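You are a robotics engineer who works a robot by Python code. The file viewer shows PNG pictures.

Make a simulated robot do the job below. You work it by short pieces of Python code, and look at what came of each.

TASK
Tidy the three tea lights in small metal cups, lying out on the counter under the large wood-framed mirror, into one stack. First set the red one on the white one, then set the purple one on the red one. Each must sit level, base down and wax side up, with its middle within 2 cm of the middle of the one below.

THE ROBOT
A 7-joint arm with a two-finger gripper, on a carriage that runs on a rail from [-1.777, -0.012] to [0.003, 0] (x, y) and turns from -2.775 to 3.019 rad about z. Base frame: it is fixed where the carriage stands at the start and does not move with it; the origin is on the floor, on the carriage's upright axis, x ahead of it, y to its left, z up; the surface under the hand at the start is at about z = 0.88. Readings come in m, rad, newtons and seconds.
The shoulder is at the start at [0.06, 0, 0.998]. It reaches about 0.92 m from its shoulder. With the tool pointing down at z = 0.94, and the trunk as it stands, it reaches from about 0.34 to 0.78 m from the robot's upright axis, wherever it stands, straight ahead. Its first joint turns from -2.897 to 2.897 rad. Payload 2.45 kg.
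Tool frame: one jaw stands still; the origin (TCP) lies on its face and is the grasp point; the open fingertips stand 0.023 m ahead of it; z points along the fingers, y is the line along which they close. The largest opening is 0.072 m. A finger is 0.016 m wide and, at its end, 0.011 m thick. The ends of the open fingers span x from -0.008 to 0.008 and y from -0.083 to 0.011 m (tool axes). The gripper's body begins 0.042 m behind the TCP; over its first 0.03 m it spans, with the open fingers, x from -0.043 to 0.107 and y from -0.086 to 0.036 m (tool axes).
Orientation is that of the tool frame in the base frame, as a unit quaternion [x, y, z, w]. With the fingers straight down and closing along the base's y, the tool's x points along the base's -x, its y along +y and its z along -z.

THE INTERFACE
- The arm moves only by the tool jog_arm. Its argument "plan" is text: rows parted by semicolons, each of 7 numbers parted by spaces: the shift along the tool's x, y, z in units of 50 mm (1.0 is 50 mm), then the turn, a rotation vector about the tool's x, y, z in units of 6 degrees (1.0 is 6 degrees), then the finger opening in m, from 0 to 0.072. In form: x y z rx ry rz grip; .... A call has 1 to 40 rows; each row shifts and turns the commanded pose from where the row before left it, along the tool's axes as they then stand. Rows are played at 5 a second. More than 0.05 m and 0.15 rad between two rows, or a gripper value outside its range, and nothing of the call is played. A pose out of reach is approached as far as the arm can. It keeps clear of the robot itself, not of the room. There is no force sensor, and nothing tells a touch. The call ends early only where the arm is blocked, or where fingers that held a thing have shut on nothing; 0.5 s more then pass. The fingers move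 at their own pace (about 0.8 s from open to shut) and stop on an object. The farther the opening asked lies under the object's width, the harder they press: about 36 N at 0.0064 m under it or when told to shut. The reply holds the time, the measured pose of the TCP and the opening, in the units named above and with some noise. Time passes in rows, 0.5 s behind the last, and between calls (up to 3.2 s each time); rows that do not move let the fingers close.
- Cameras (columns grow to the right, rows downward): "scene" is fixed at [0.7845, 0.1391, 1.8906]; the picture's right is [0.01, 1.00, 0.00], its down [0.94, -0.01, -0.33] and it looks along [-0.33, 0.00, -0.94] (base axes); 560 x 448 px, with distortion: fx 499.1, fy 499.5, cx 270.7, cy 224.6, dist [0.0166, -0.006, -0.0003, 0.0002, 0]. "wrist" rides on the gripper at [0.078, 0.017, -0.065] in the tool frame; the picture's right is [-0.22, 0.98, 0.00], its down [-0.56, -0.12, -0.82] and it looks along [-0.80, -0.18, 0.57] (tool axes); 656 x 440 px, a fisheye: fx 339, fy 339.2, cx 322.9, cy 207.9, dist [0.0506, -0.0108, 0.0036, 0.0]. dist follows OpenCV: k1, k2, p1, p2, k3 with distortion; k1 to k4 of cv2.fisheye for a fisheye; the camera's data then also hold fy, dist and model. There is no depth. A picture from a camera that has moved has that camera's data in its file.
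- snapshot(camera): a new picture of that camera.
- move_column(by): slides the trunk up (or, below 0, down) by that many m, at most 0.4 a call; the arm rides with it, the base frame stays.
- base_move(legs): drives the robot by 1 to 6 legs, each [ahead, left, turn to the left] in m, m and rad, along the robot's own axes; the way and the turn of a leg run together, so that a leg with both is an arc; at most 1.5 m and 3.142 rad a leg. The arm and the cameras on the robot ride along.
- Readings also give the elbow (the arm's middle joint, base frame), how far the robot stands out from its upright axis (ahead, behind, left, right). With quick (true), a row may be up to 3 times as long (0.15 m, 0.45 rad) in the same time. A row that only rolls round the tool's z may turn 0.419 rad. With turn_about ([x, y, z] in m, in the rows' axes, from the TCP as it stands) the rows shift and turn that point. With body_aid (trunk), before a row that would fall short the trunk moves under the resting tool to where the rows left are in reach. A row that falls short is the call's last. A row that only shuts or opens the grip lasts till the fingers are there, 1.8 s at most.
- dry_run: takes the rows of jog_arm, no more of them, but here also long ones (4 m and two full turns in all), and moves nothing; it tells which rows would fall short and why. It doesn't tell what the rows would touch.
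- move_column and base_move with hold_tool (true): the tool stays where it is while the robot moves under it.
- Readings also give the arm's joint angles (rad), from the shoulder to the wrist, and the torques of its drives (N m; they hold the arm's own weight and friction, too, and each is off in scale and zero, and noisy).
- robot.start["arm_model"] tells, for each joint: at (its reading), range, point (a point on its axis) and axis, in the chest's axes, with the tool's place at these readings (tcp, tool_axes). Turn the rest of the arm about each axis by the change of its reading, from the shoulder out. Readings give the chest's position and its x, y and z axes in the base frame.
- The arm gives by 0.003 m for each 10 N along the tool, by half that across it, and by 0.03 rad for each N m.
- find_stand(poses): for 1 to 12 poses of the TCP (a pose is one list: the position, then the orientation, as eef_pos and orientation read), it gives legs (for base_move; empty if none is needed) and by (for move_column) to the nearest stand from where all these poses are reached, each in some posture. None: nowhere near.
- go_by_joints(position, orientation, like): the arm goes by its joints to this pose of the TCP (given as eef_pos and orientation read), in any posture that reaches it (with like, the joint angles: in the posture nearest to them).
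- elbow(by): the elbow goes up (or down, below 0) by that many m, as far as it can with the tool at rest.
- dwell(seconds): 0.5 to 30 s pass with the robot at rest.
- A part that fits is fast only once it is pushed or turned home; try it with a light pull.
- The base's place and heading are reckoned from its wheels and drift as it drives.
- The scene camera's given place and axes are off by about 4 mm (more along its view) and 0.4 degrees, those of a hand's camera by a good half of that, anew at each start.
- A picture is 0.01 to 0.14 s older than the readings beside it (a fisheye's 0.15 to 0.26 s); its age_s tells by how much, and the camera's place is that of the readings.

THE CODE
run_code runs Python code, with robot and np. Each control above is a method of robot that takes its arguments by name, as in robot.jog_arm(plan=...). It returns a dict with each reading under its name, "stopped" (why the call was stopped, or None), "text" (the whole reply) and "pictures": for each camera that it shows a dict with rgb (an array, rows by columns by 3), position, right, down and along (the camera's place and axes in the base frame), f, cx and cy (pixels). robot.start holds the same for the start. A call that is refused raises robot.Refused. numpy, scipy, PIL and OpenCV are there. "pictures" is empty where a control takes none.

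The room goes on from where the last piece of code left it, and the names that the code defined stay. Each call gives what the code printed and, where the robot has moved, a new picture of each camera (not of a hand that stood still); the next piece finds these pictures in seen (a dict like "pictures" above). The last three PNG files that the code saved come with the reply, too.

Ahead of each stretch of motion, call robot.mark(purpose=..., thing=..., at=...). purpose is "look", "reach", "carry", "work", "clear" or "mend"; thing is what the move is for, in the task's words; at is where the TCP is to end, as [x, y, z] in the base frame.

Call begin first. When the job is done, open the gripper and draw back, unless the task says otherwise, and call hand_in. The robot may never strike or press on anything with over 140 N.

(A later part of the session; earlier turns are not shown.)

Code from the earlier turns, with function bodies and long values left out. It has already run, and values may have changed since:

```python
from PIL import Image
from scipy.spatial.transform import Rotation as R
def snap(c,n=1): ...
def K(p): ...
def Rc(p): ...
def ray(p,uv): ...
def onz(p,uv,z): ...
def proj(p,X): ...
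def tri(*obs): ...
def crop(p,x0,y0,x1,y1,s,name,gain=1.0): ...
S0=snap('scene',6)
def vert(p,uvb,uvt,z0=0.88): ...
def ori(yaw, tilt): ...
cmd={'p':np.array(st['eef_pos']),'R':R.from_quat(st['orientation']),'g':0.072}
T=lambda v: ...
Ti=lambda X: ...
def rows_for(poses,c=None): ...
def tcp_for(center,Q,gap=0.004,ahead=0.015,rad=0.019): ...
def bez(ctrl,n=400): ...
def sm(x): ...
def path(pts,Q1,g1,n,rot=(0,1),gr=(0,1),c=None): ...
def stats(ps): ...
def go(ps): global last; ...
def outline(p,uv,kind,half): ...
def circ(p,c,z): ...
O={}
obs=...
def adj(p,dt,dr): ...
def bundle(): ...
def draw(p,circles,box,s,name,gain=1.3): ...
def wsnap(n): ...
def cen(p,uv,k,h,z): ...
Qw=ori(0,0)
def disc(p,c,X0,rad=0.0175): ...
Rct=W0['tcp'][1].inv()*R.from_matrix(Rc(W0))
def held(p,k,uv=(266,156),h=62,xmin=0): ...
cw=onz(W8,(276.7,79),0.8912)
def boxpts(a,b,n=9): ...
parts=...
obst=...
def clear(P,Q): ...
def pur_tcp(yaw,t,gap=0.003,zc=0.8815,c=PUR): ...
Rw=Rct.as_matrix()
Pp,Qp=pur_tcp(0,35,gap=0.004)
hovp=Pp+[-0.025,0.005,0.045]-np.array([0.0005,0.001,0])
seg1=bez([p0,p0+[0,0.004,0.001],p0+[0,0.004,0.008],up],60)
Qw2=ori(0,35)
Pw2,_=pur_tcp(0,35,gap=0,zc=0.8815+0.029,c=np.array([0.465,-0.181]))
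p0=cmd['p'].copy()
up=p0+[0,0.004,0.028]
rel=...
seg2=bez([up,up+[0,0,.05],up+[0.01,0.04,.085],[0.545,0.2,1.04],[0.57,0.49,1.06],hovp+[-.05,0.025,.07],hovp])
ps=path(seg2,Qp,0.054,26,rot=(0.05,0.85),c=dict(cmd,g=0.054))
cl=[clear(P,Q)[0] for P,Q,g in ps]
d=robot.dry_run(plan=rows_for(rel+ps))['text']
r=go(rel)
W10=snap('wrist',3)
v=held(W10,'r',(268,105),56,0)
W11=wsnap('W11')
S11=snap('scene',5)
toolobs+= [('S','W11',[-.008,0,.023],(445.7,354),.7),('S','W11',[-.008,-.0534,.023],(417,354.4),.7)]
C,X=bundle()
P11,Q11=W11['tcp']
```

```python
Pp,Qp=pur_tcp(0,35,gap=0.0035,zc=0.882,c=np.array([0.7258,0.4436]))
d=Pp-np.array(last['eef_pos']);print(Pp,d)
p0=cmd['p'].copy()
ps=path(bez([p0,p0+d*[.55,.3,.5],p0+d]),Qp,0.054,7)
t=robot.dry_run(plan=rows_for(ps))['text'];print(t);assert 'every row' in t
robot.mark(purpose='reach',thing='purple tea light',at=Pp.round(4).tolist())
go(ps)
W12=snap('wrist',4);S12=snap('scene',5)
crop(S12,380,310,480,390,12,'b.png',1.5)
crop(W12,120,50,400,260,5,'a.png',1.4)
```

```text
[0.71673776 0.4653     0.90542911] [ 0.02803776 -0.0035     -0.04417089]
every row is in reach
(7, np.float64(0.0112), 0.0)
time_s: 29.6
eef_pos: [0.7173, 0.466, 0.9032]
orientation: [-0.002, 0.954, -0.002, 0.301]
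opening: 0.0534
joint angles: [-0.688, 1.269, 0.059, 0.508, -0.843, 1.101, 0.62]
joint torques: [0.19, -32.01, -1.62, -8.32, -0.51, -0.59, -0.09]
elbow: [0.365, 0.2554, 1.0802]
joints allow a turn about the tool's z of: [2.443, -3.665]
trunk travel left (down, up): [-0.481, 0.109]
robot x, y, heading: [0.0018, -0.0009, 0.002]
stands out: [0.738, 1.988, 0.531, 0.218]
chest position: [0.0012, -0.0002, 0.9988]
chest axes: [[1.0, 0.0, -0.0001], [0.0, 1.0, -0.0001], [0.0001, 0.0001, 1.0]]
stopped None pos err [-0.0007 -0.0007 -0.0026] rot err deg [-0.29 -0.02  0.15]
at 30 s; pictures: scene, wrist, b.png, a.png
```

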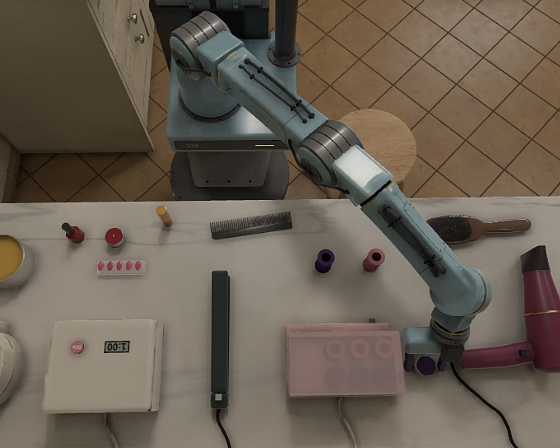

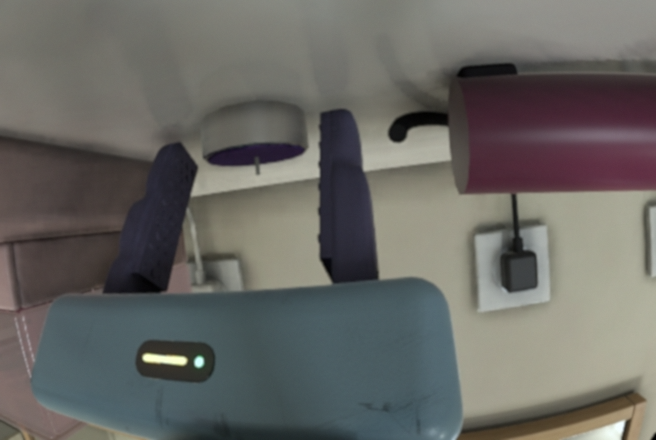

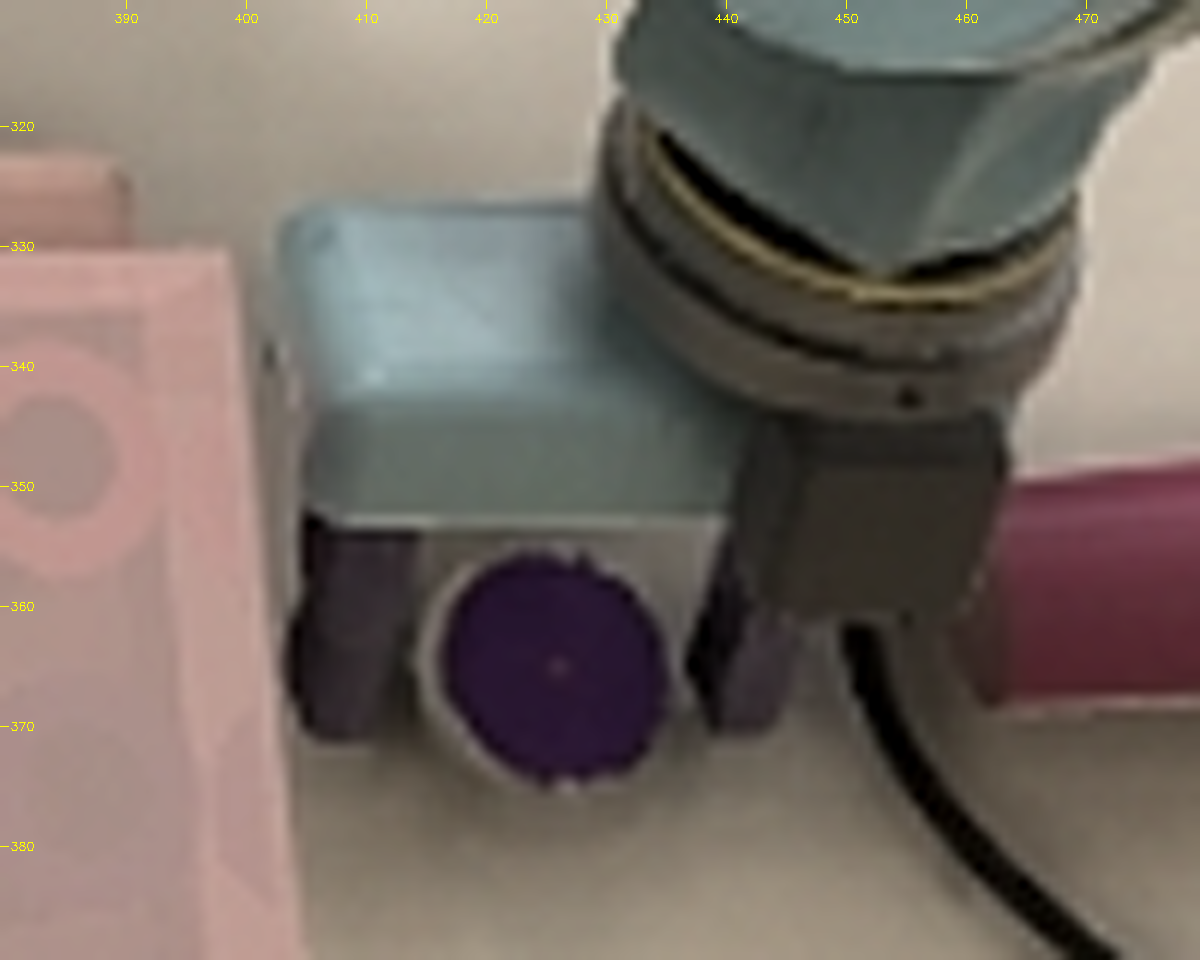

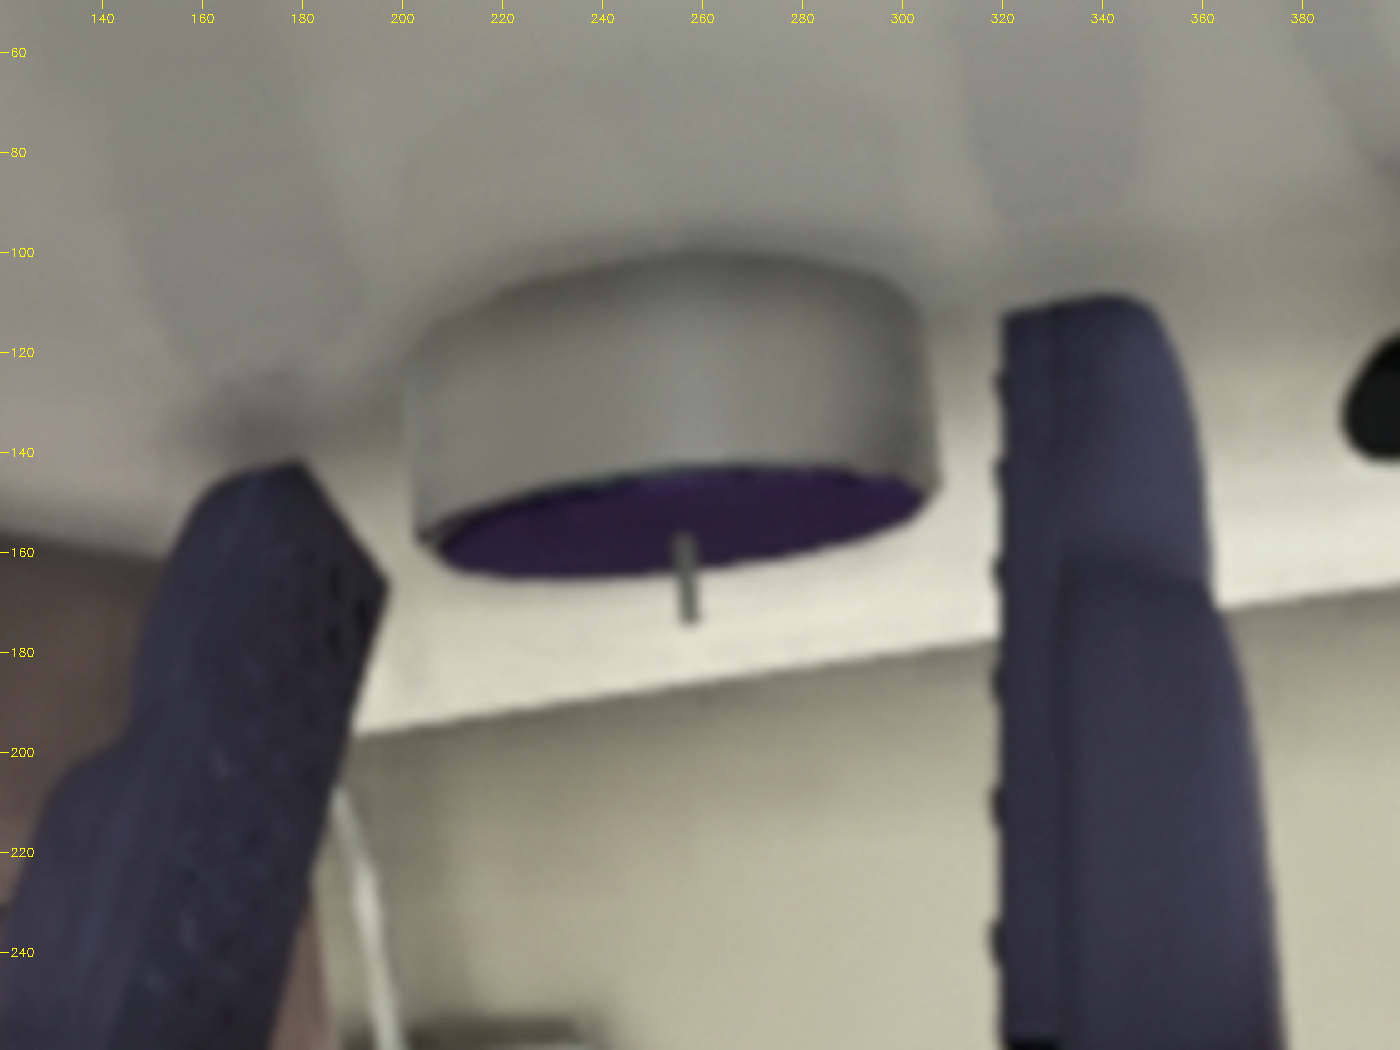

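```python
p0=cmd['p'].copy();d=np.array([-0.0005,-0.0025,0.0])
robot.mark(purpose='reach',thing='purple tea light',at=(np.array(last['eef_pos'])+d).round(4).tolist())
go([(p0+d,Qp,0.046),(p0+d,Qp,0.0342)])
Pg2=np.array(last['eef_pos']);Qg2=R.from_quat(last['orientation'])
W13=snap('wrist',4);S13=snap('scene',5)
crop(S13,380,310,480,390,12,'b.png',1.5)
crop(W13,120,50,400,260,5,'a.png',1.4)
```

```text
(2, np.float64(0.0025), 0.0)
time_s: 30.2
eef_pos: [0.7166, 0.4641, 0.905]
orientation: [-0.002, 0.954, -0.001, 0.301]
opening: 0.0368
joint angles: [-0.684, 1.257, 0.059, 0.538, -0.841, 1.082, 0.634]
joint torques: [0.15, -30.95, -1.24, -8.72, -0.44, -0.43, -0.09]
elbow: [0.3655, 0.2524, 1.0875]
joints allow a turn about the tool's z of: [2.443, -3.665]
trunk travel left (down, up): [-0.481, 0.109]
robot x, y, heading: [0.0018, -0.0009, 0.002]
stands out: [0.737, 1.988, 0.529, 0.219]
chest position: [0.0012, -0.0002, 0.9988]
chest axes: [[1.0, 0.0, 0.0], [0.0, 1.0, 0.0], [0.0, 0.0, 1.0]]
stopped None pos err [-0.0009 -0.0001 -0.0008] rot err deg [-0.18 -0.02  0.18]
at 30 s; pictures: scene, wrist, b.png, a.png
```

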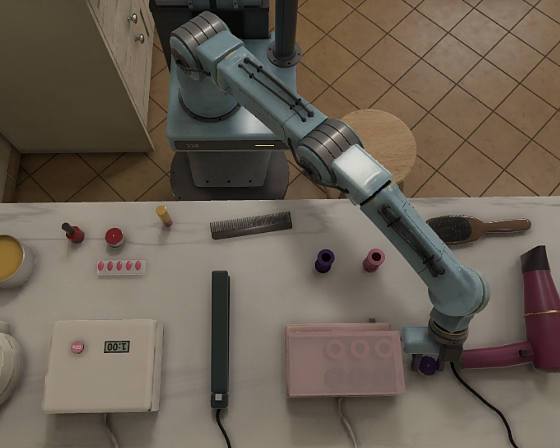

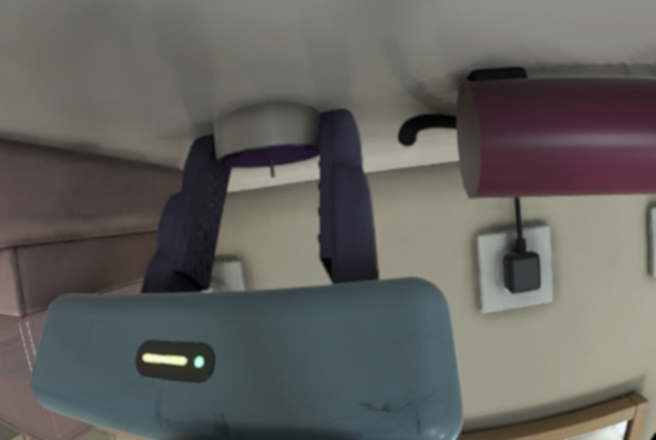

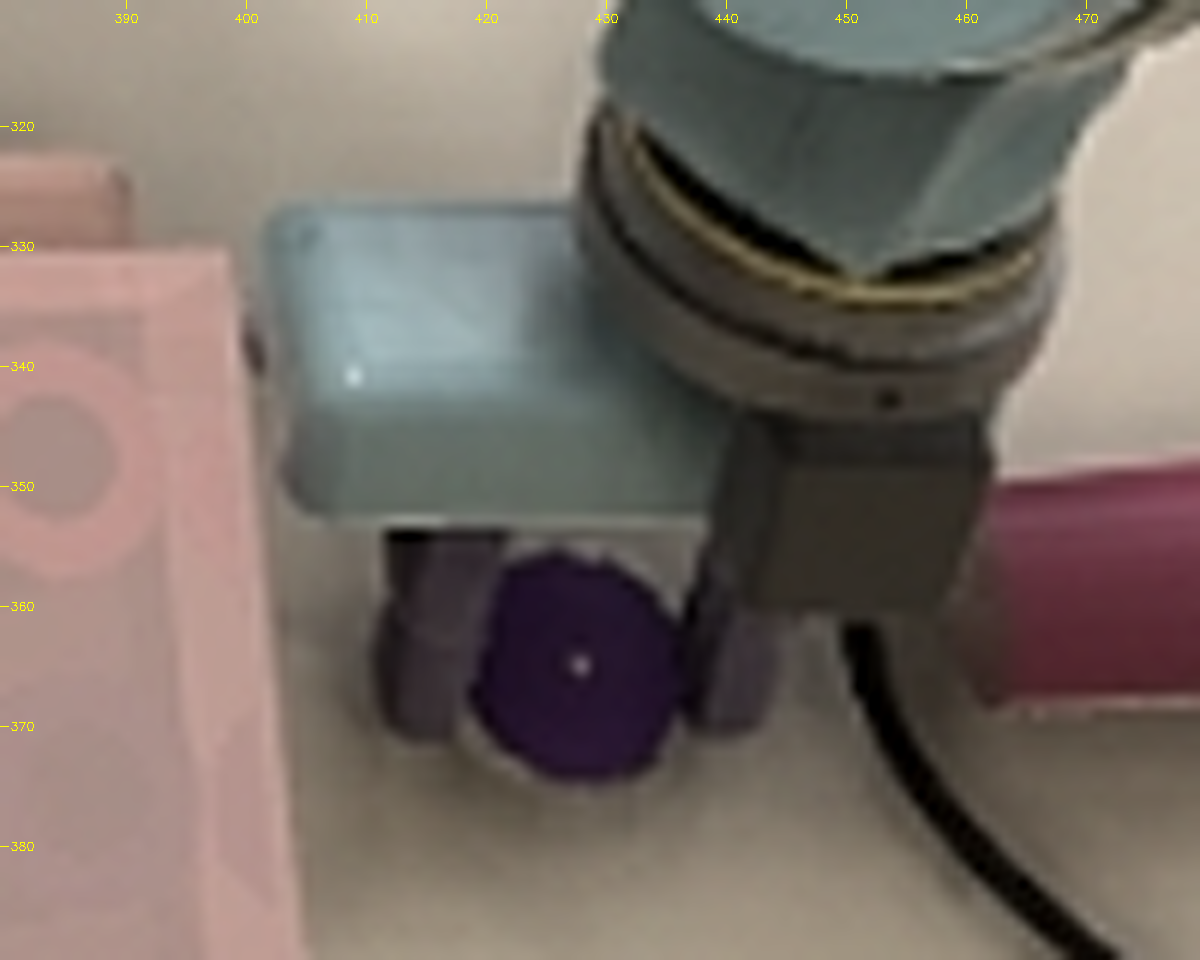

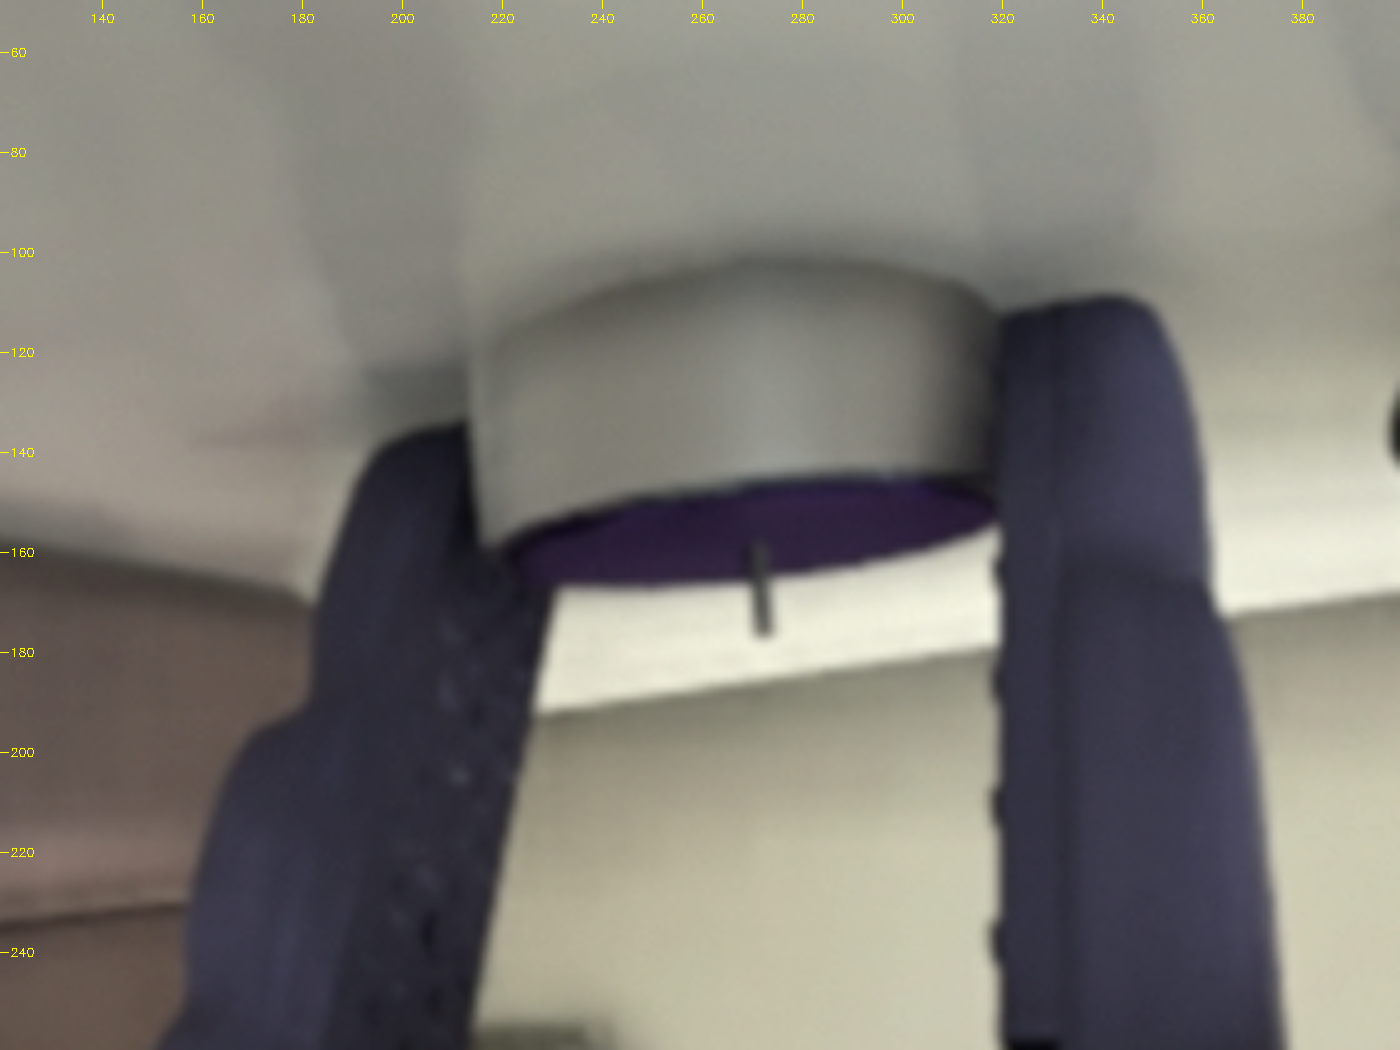

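```python
offP=onz(C['S'],(427.7,365.1),0.8945)-Pg2; print(offP)
RTOP=np.array([0.4642,-0.1815])
placeP=np.r_[RTOP[0]-offP[0],RTOP[1]+0.0184,0.9045+2*0.0145];print(placeP)
p0=cmd['p'].copy()
robot.mark(purpose='carry',thing='purple tea light',at=placeP.round(4).tolist())
go(path(bez([p0,p0+[-0.002,0.003,0.012],p0+[-0.018,0.006,0.025]]),Qp,0.0342,5))
W14=snap('wrist',4)
ims=[crop(p,190,80,350,210,6,None,1.4) for p in (W13,W14)]
Image.fromarray(np.hstack(ims)).save('a.png')
p0=cmd['p'].copy()
hov=placeP+[0,0,0.03]-np.array([0.001,0.001,0.001])
pts=bez([p0,p0+[-.05,0.008,.055],[0.56,0.50,1.02],[0.575,0.25,1.005],[0.53,0.02,1.01],hov+[0.01,0.02,.07],hov+[0,0,.035],hov])
psC=path(pts,Qp,0.0342,34)
for P,Q,g in psC: print(P.round(3),clear(P,Q))
print(stats(psC),robot.dry_run(plan=rows_for(psC+[(placeP,Qp,0.0342)]))['text'])
```

```text
[ 0.00928548 -0.01743782 -0.0105    ]
[ 0.45491452 -0.1631      0.9335    ]
(5, np.float64(0.0095), 0.0)
time_s: 31.6
eef_pos: [0.7001, 0.4711, 0.93]
orientation: [-0.002, 0.954, -0.001, 0.301]
opening: 0.0363
joint angles: [-0.709, 1.176, 0.049, 0.637, -0.843, 1.075, 0.672]
joint torques: [0.08, -30.74, -1.36, -8.31, -0.49, -0.48, -0.15]
elbow: [0.3572, 0.252, 1.1172]
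joints allow a turn about the tool's z of: [2.443, -3.665]
trunk travel left (down, up): [-0.481, 0.109]
robot x, y, heading: [0.0018, -0.0009, 0.002]
stands out: [0.72, 1.988, 0.536, 0.218]
chest position: [0.0011, -0.0002, 0.9988]
chest axes: [[1.0, 0.0, 0.0], [0.0, 1.0, 0.0], [0.0, 0.0, 1.0]]
stopped None pos err [ 0.0006  0.0009 -0.0008] rot err deg [-0.18 -0.02  0.18]
[0.698 0.47  0.932] [('body-lid', 0.0144), ('fing-dryer', 0.0186)]
[0.694 0.471 0.936] [('body-lid', 0.015), ('fing-dryer', 0.018)]
[0.688 0.472 0.942] [('body-lid', 0.016), ('fing-dryer', 0.0171)]
[0.678 0.473 0.951] [('body-lid', 0.019), ('fing-dryer', 0.0193)]
[0.666 0.472 0.96 ] [('body-lid', 0.0285), ('fing-lid', 0.0299)]
[0.652 0.467 0.97 ] [('fing-lid', 0.0254), ('fing-base', 0.038)]
[0.637 0.457 0.979] [('fing-lid', 0.0202), ('fing-base', 0.0422)]
[0.623 0.441 0.987] [('fing-lid', 0.0276), ('fing-base', 0.0507)]
[0.61  0.419 0.992] [('fing-lid', 0.0398), ('fing-base', 0.0608)]
[0.6   0.395 0.997] [('fing-lid', 0.0503), ('cam-pink', 0.0538)]
[0.591 0.368 1.   ] [('cam-pink', 0.0515), ('fing-lid', 0.0596)]
[0.582 0.34  1.003] [('cam-pink', 0.0565), ('fing-pink', 0.0602)]
[0.574 0.31  1.005] [('fing-proll', 0.0556), ('fing-pink', 0.0566)]
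[0.567 0.278 1.007] [('fing-proll', 0.0522), ('fing-pink', 0.0664)]
[0.56  0.247 1.008] [('fing-proll', 0.0489), ('cam-proll', 0.0726)]
[0.553 0.214 1.009] [('fing-proll', 0.047), ('cam-proll', 0.0776)]
[0.546 0.181 1.01 ] [('fing-proll', 0.0595), ('fing-straight', 0.0632)]
[0.539 0.149 1.011] [('fing-straight', 0.0464), ('fing-proll', 0.0841)]
[0.532 0.116 1.012] [('fing-straight', 0.0457), ('body-straight', 0.1062)]
[0.525 0.084 1.012] [('fing-straight', 0.0476), ('fing-lamp', 0.106)]
[0.518 0.053 1.012] [('fing-straight', 0.0503), ('fing-lamp', 0.0993)]
[0.51  0.023 1.012] [('fing-straight', 0.0536), ('body-lip', 0.0905)]
[ 0.503 -0.006  1.012] [('fing-straight', 0.0598), ('fing-lip', 0.0815)]
[ 0.496 -0.034  1.011] [('cam-lip', 0.0657), ('fing-lip', 0.0751)]
[ 0.489 -0.06   1.01 ] [('cam-lip', 0.0566), ('fing-lip', 0.0689)]
[ 0.482 -0.084  1.008] [('cam-lip', 0.0572), ('fing-lip', 0.0617)]
[ 0.475 -0.105  1.005] [('fing-lip', 0.0547), ('cam-lip', 0.0588)]
[ 0.469 -0.125  1.001] [('fing-lip', 0.0519), ('cam-lip', 0.0597)]
[ 0.463 -0.141  0.995] [('fing-lip', 0.0548), ('fing-cap', 0.0553)]
[ 0.458 -0.154  0.988] [('fing-cap', 0.0408), ('fing-polish', 0.0517)]
[ 0.455 -0.161  0.979] [('fing-cap', 0.0314), ('fing-polish', 0.0399)]
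[ 0.454 -0.164  0.97 ] [('fing-cap', 0.0284), ('fing-polish', 0.0313)]
[ 0.454 -0.164  0.964] [('fing-polish', 0.0268), ('fing-cap', 0.0279)]
[ 0.454 -0.164  0.962] [('fing-polish', 0.0255), ('fing-cap', 0.0279)]
(34, np.float64(0.0334), 0.0) every row is in reach
at 32 s; pictures: scene, wrist, a.png
```

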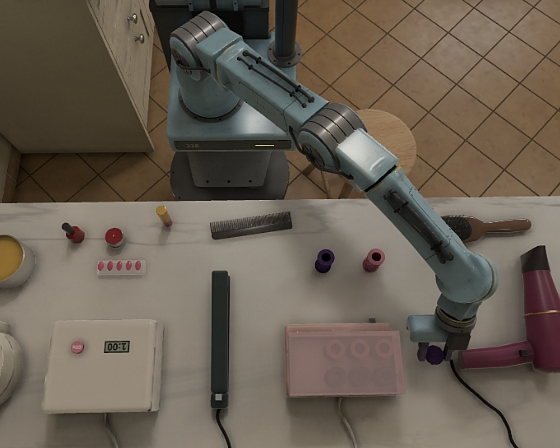

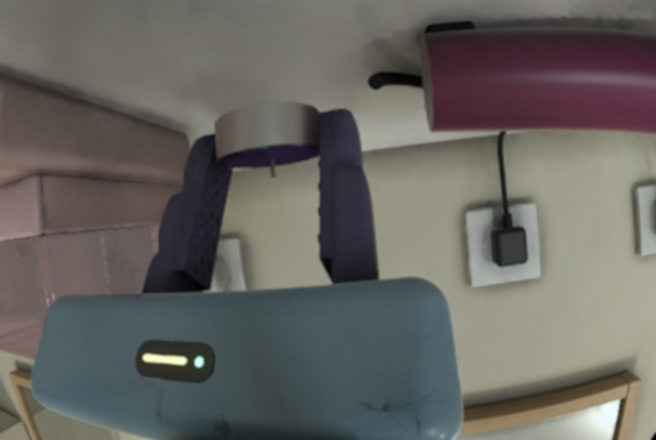

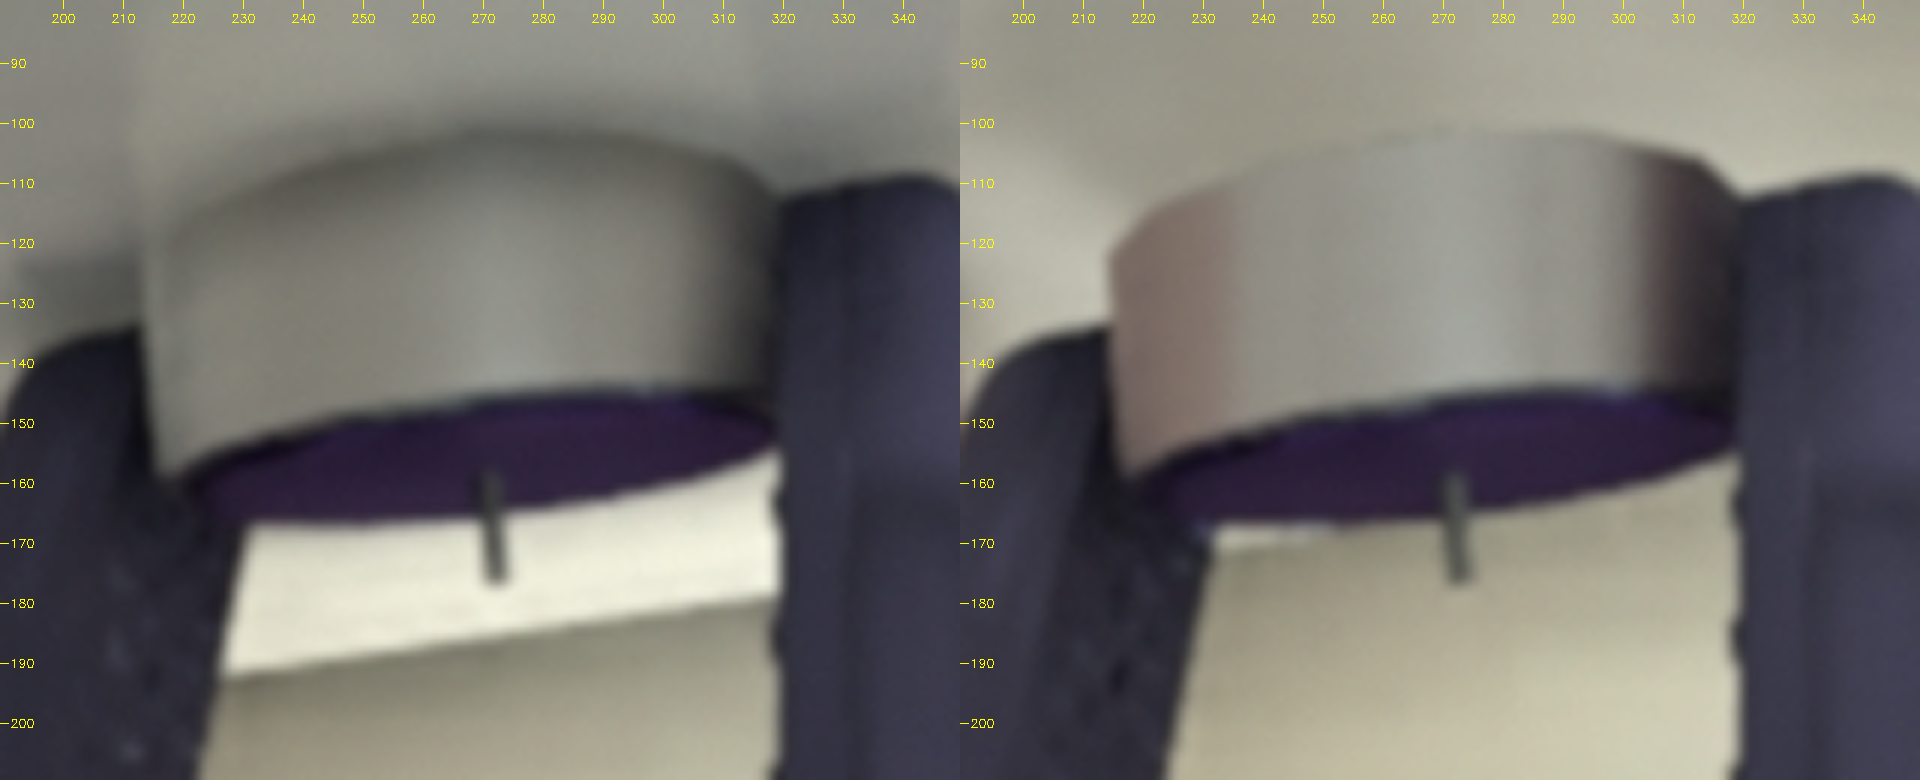

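```python
robot.mark(purpose='carry',thing='purple tea light',at=placeP.round(4).tolist())
go(psC)
W15=snap('wrist',4);S15=snap('scene',5)
crop(W15,170,0,370,200,6,'a.png',1.5)
crop(S15,60,180,170,280,11,'b.png',1.6)
```

```text
(34, np.float64(0.0334), 0.0)
time_s: 38.8
eef_pos: [0.4546, -0.1646, 0.9632]
orientation: [-0.002, 0.954, -0.001, 0.3]
opening: 0.0363
joint angles: [1.196, 0.367, 0.806, 2.374, -0.332, -0.051, -0.141]
joint torques: [-0.14, -12.53, 1.6, -5.07, 0.07, -0.77, -0.15]
elbow: [0.1461, -0.15, 1.3677]
joints allow a turn about the tool's z of: [4.887, -4.014]
trunk travel left (down, up): [-0.481, 0.109]
robot x, y, heading: [0.0018, -0.0009, 0.002]
stands out: [0.475, 1.988, 0.227, 0.243]
chest position: [0.0012, -0.0003, 0.9983]
chest axes: [[1.0, 0.0, 0.0], [0.0, 1.0, 0.0001], [0.0, -0.0001, 1.0]]
stopped None pos err [ 0.0007 -0.0005  0.0007] rot err deg [-0.18  0.09  0.18]
at 39 s; pictures: scene, wrist, a.png, b.png
```

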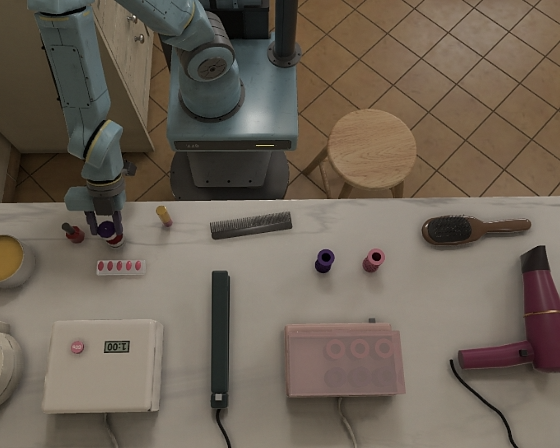

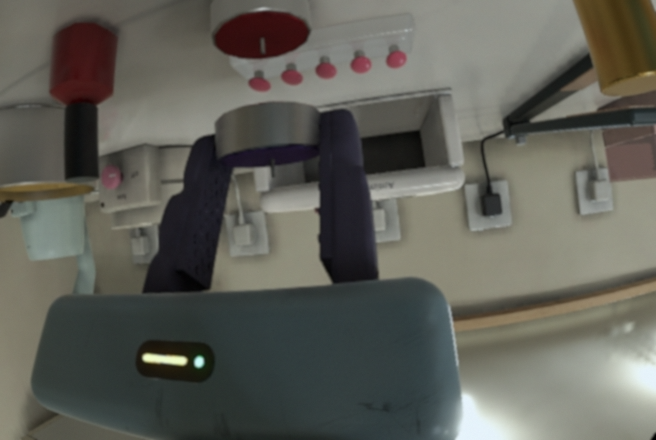

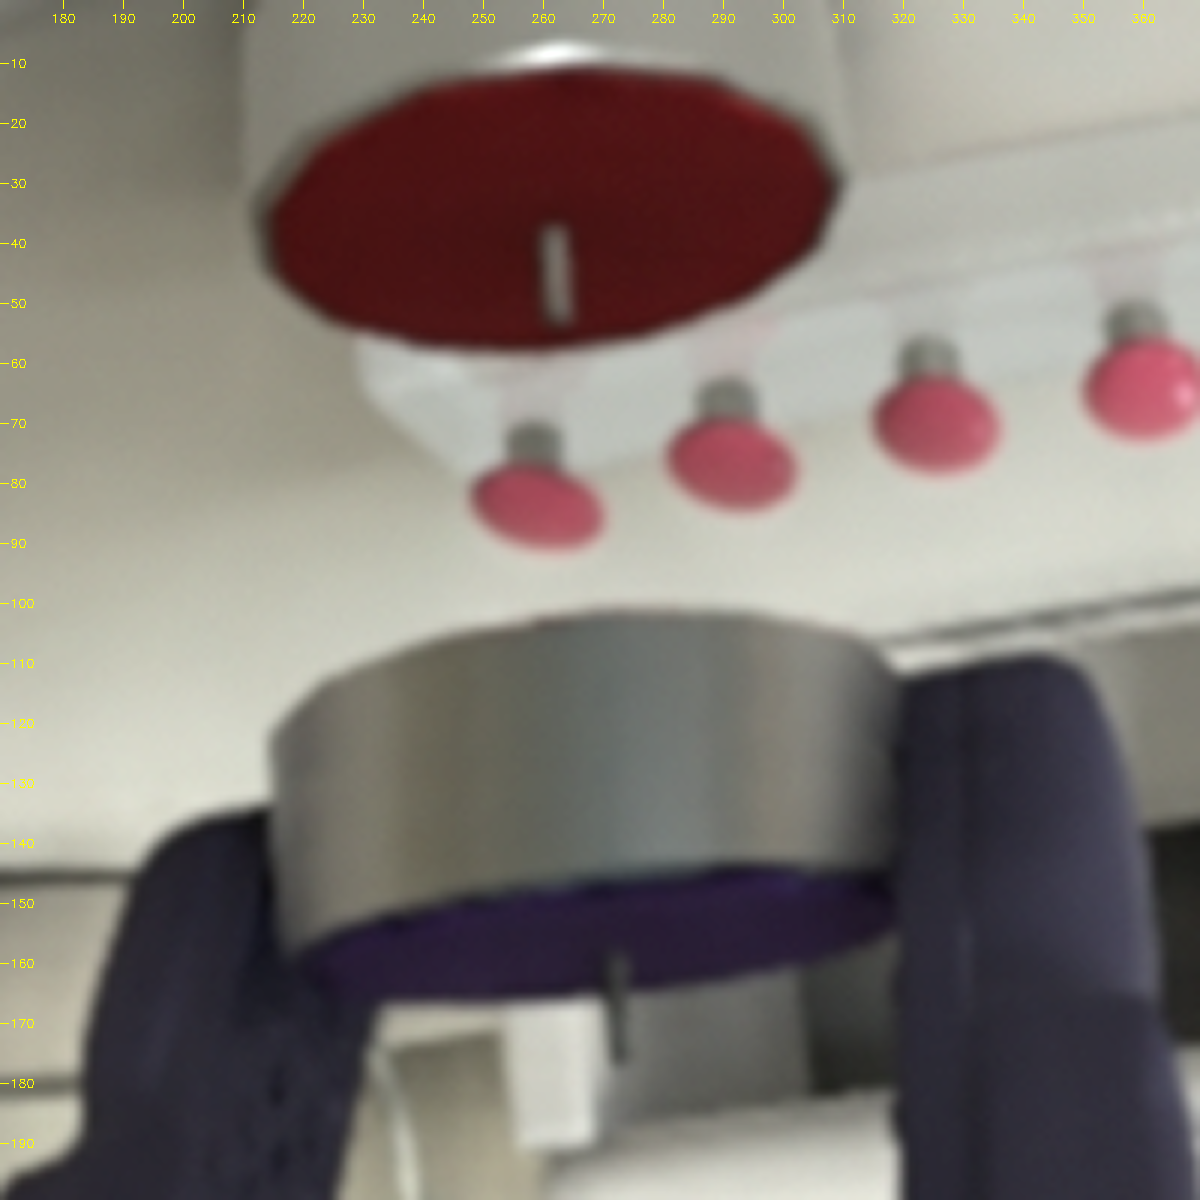

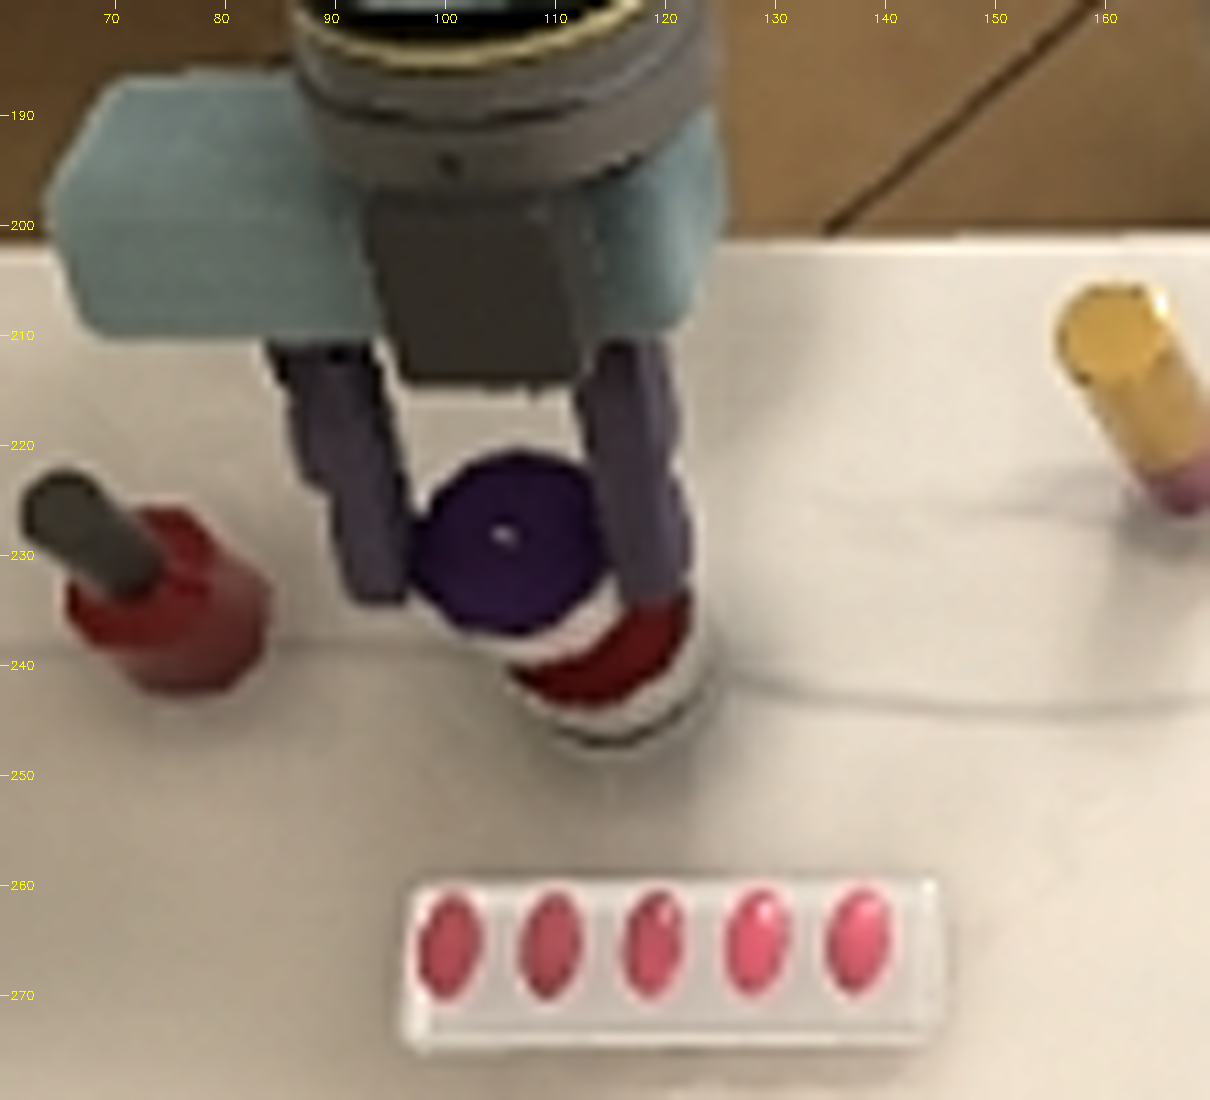

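```python
uvr=cen(S11,(114,237),'r',13,0.908)
Xr,e1=tri((C['S'],uvr),(W15,(262,37.5)));Xp,e2=tri((C['S'],(106.0,228.8)),(W15,(272.3,158.8)))
def onx(p,uv,x):
    d=ray(p,uv);return p['position']+d*(x-p['position'][0])/d[0]
a=onx(W15,(262,37.5),Xr[0]);b=onx(W15,(272.3,158.8),Xp[0])
print(uvr,Xr,e1,Xp,e2,a,b,sep='\n')
print('cup height',onx(W15,(272,146),Xp[0]-0.0172)[2]-onx(W15,(270,101),Xp[0]-0.0172)[2], b[2]-onx(W15,(270,101),Xp[0]-0.0172)[2])
d=a-b+[0,0,0.0143];print(d)
assert np.linalg.norm(d[:2])<0.005 and -0.033<d[2]<-0.026
p0=cmd['p'].copy()
ps=path(bez([p0,p0+d*[1,1,.4],p0+d]),Qp,0.0342,7)
t=robot.dry_run(plan=rows_for(ps))['text'];print(t);assert 'every row' in t
robot.mark(purpose='carry',thing='purple tea light',at=(np.array(last['eef_pos'])+d).round(4).tolist())
go(ps)
W16=snap('wrist',4);S16=snap('scene',5)
crop(W16,170,0,370,200,6,'a.png',1.5)
crop(S16,60,180,170,280,11,'b.png',1.6)
```

```text
circ [ 0.4597 -0.184   0.017 ] 0.00015
[113.3415047  235.63298275]
[ 0.4643 -0.1813  0.9059]
[array([0.3, 0. ]), array([-1.3,  0.7])]
[ 0.4651 -0.1821  0.952 ]
[array([0.3, 0.1]), array([-1.7,  0.9])]
[ 0.4643     -0.18076913  0.90575167]
[ 0.4651     -0.18150287  0.9518171 ]
cup height 0.013696806159741892 0.014315595334313924
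[-0.0008      0.00073374 -0.03176543]
every row is in reach
(7, np.float64(0.0068), 0.0)
time_s: 40.5
eef_pos: [0.4532, -0.1637, 0.9323]
orientation: [-0.003, 0.953, -0.002, 0.301]
opening: 0.0363
joint angles: [1.037, 0.414, 0.625, 2.405, -0.272, -0.183, -0.15]
joint torques: [-0.02, -12.6, 1.0, -2.96, 0.07, -0.31, -0.16]
elbow: [0.1785, -0.1527, 1.3566]
joints allow a turn about the tool's z of: [4.712, -5.585]
trunk travel left (down, up): [-0.481, 0.109]
robot x, y, heading: [0.0018, -0.0009, 0.002]
stands out: [0.474, 1.988, 0.227, 0.242]
chest position: [0.0009, -0.0001, 0.9984]
chest axes: [[1.0, 0.0, 0.0003], [0.0, 1.0, -0.0001], [-0.0003, 0.0001, 1.0]]
stopped None pos err [ 0.0001 -0.0003  0.0016] rot err deg [-0.32 -0.06  0.26]
at 40 s; pictures: scene, wrist, a.png, b.png
```

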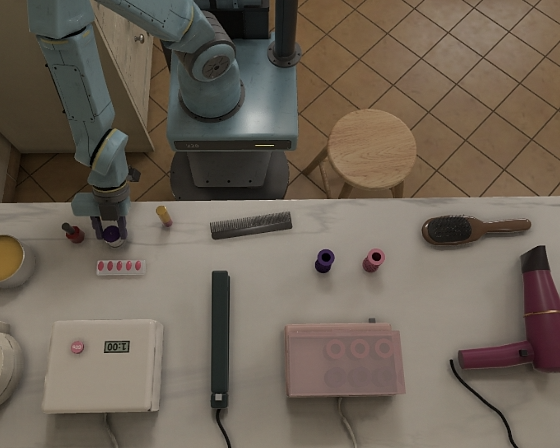

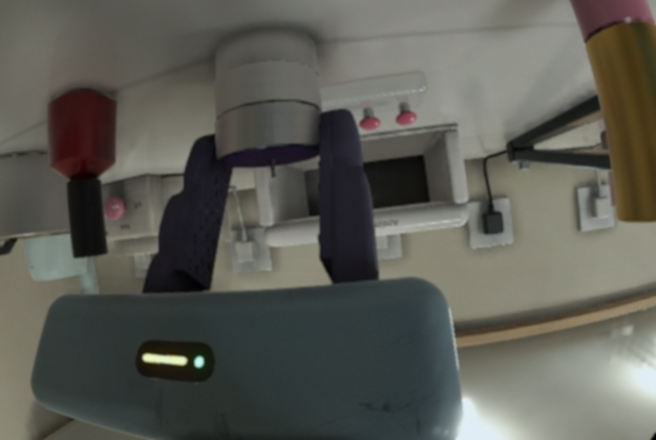

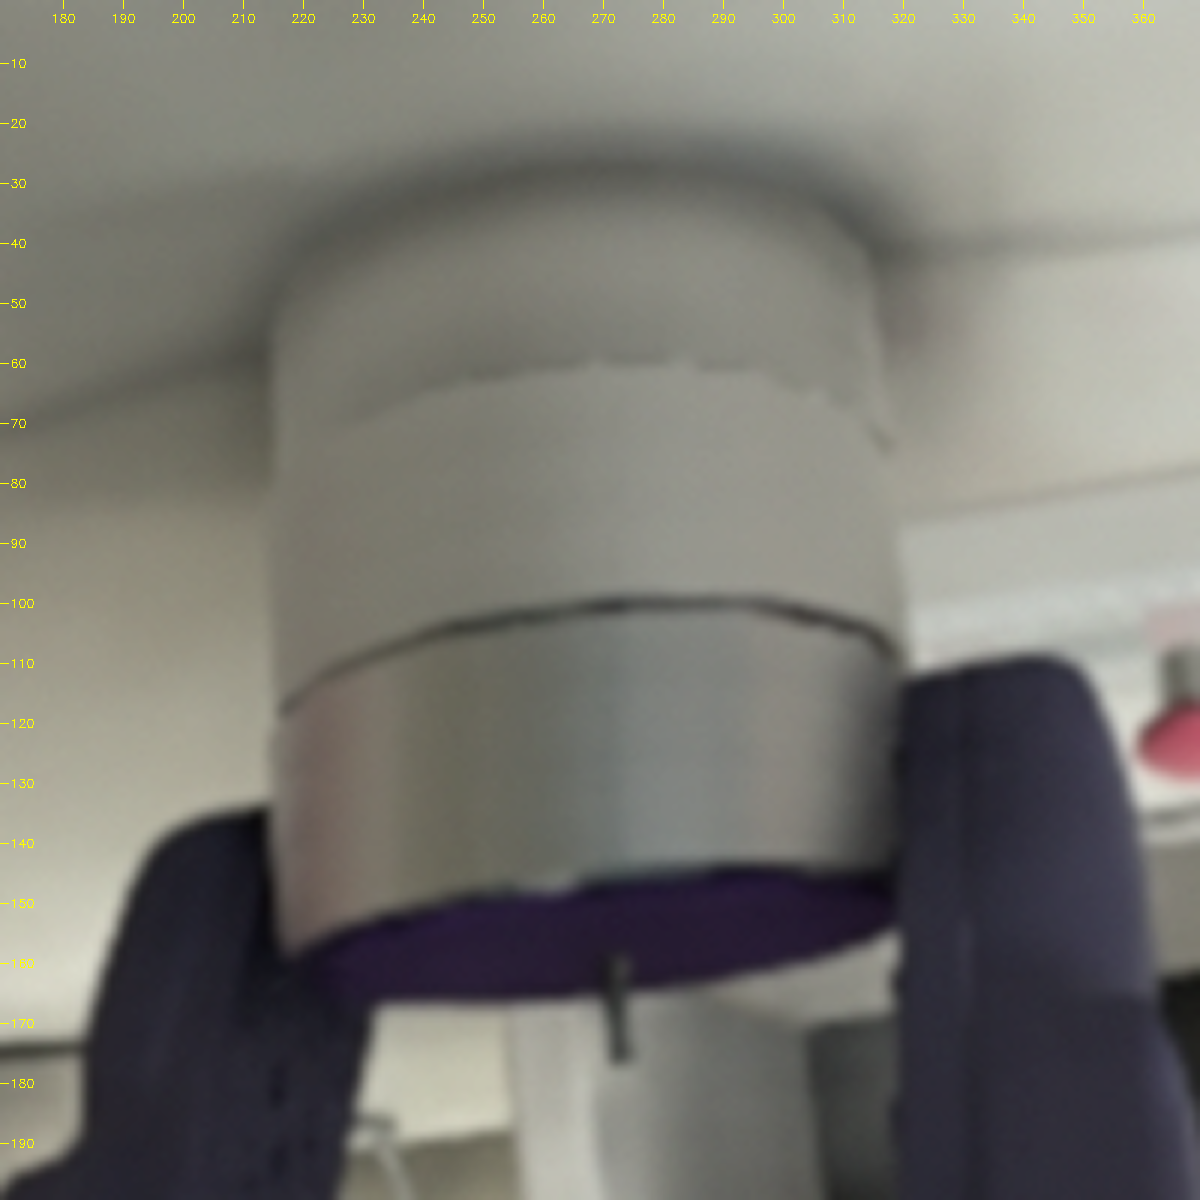

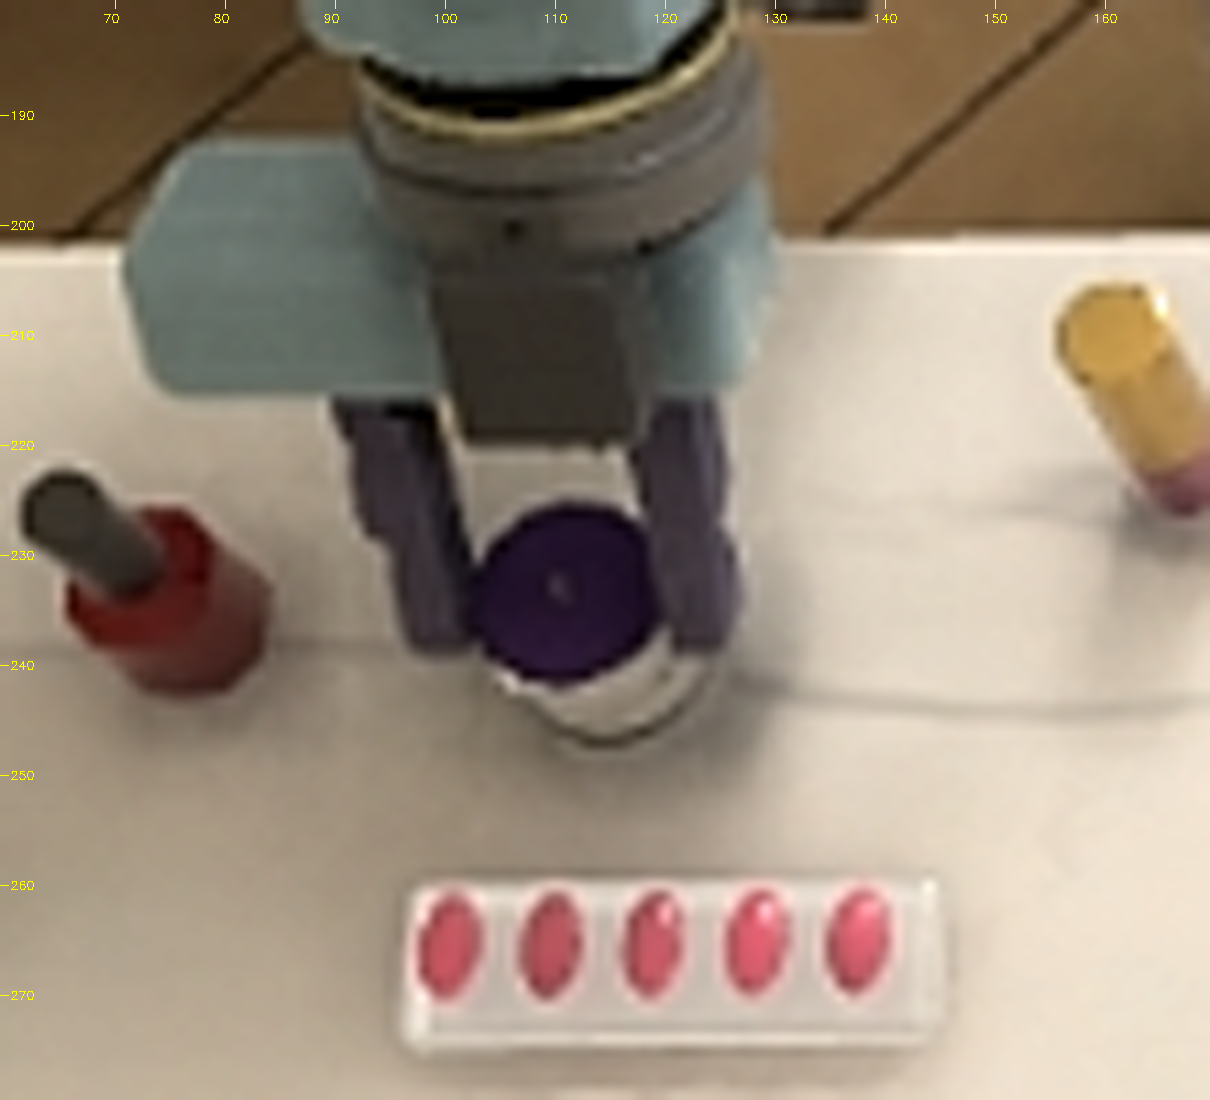

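```python
p0=cmd['p'].copy()
offs=[(0,0,0),(0,.003,.001),(-.002,.004,.006),(-.006,.004,.017),(-.012,.004,.035),(-.02,.004,.06),(-.028,.004,.087),(-.034,.004,.11),(-.038,.004,.125),(-.04,.004,.13)]
ps=[(p0+o,Qp,0.054) for o in offs]
print(min(clear(P,Q)[0][1] for P,Q,g in ps))
t=robot.dry_run(plan=rows_for(ps))['text'];print(t);assert 'every row' in t
robot.mark(purpose='clear',thing='purple tea light',at=ps[-1][0].round(4).tolist())
go(ps)
S17=snap('scene',6)
c=outline(S17,(111,233),'p',13);print('purple',circ(C['S'],c,0.9205)[0],'red',onz(C['S'],uvr,0.906),'white',onz(C['S'],(115.7,239),0.8915))
print('disc',disc(C['S'],c,[.464,-.182,.92],0.0171))
crop(S17,80,205,150,275,14,'a.png',1.5)
df=np.abs(S17['rgb'].astype(float)*S0['rgb'][260:].mean()/S17['rgb'][260:].mean()-S0['rgb'])
Image.fromarray(np.clip(df*4,0,255).astype(np.uint8)).resize((1120,896)).save('b.png')
```

```text
0.0196
every row is in reach
(10, np.float64(0.0282), 0.0)
time_s: 43.2
eef_pos: [0.4129, -0.1583, 1.062]
orientation: [-0.001, 0.954, 0.001, 0.301]
opening: 0.0536
joint angles: [2.082, 0.281, 1.716, 2.337, -0.19, 0.325, -0.431]
joint torques: [-0.13, -3.08, 1.54, -6.91, -0.03, -0.81, -0.11]
elbow: [0.042, -0.1121, 1.3892]
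joints allow a turn about the tool's z of: [4.363, -3.491]
trunk travel left (down, up): [-0.481, 0.109]
robot x, y, heading: [0.0018, -0.0009, 0.002]
stands out: [0.434, 1.988, 0.227, 0.237]
chest position: [0.0012, -0.0001, 0.9986]
chest axes: [[1.0, 0.0, 0.0], [0.0, 1.0, -0.0001], [0.0, 0.0001, 1.0]]
stopped None pos err [-0.0002  0.0011  0.0013] rot err deg [ 0.07 -0.02  0.14]
purple [ 0.46404256 -0.18148834  0.01735404] red [ 0.46424049 -0.18186043  0.906     ] white [ 0.46699081 -0.18091623  0.8915    ]
disc (array([ 4.70552364e-01, -1.74971776e-01,  9.40253378e-01, -2.89493657e-02,
       -2.13857756e-05]), np.float64(0.00018236487325756892))
at 43 s; pictures: scene, wrist, a.png, b.png
```

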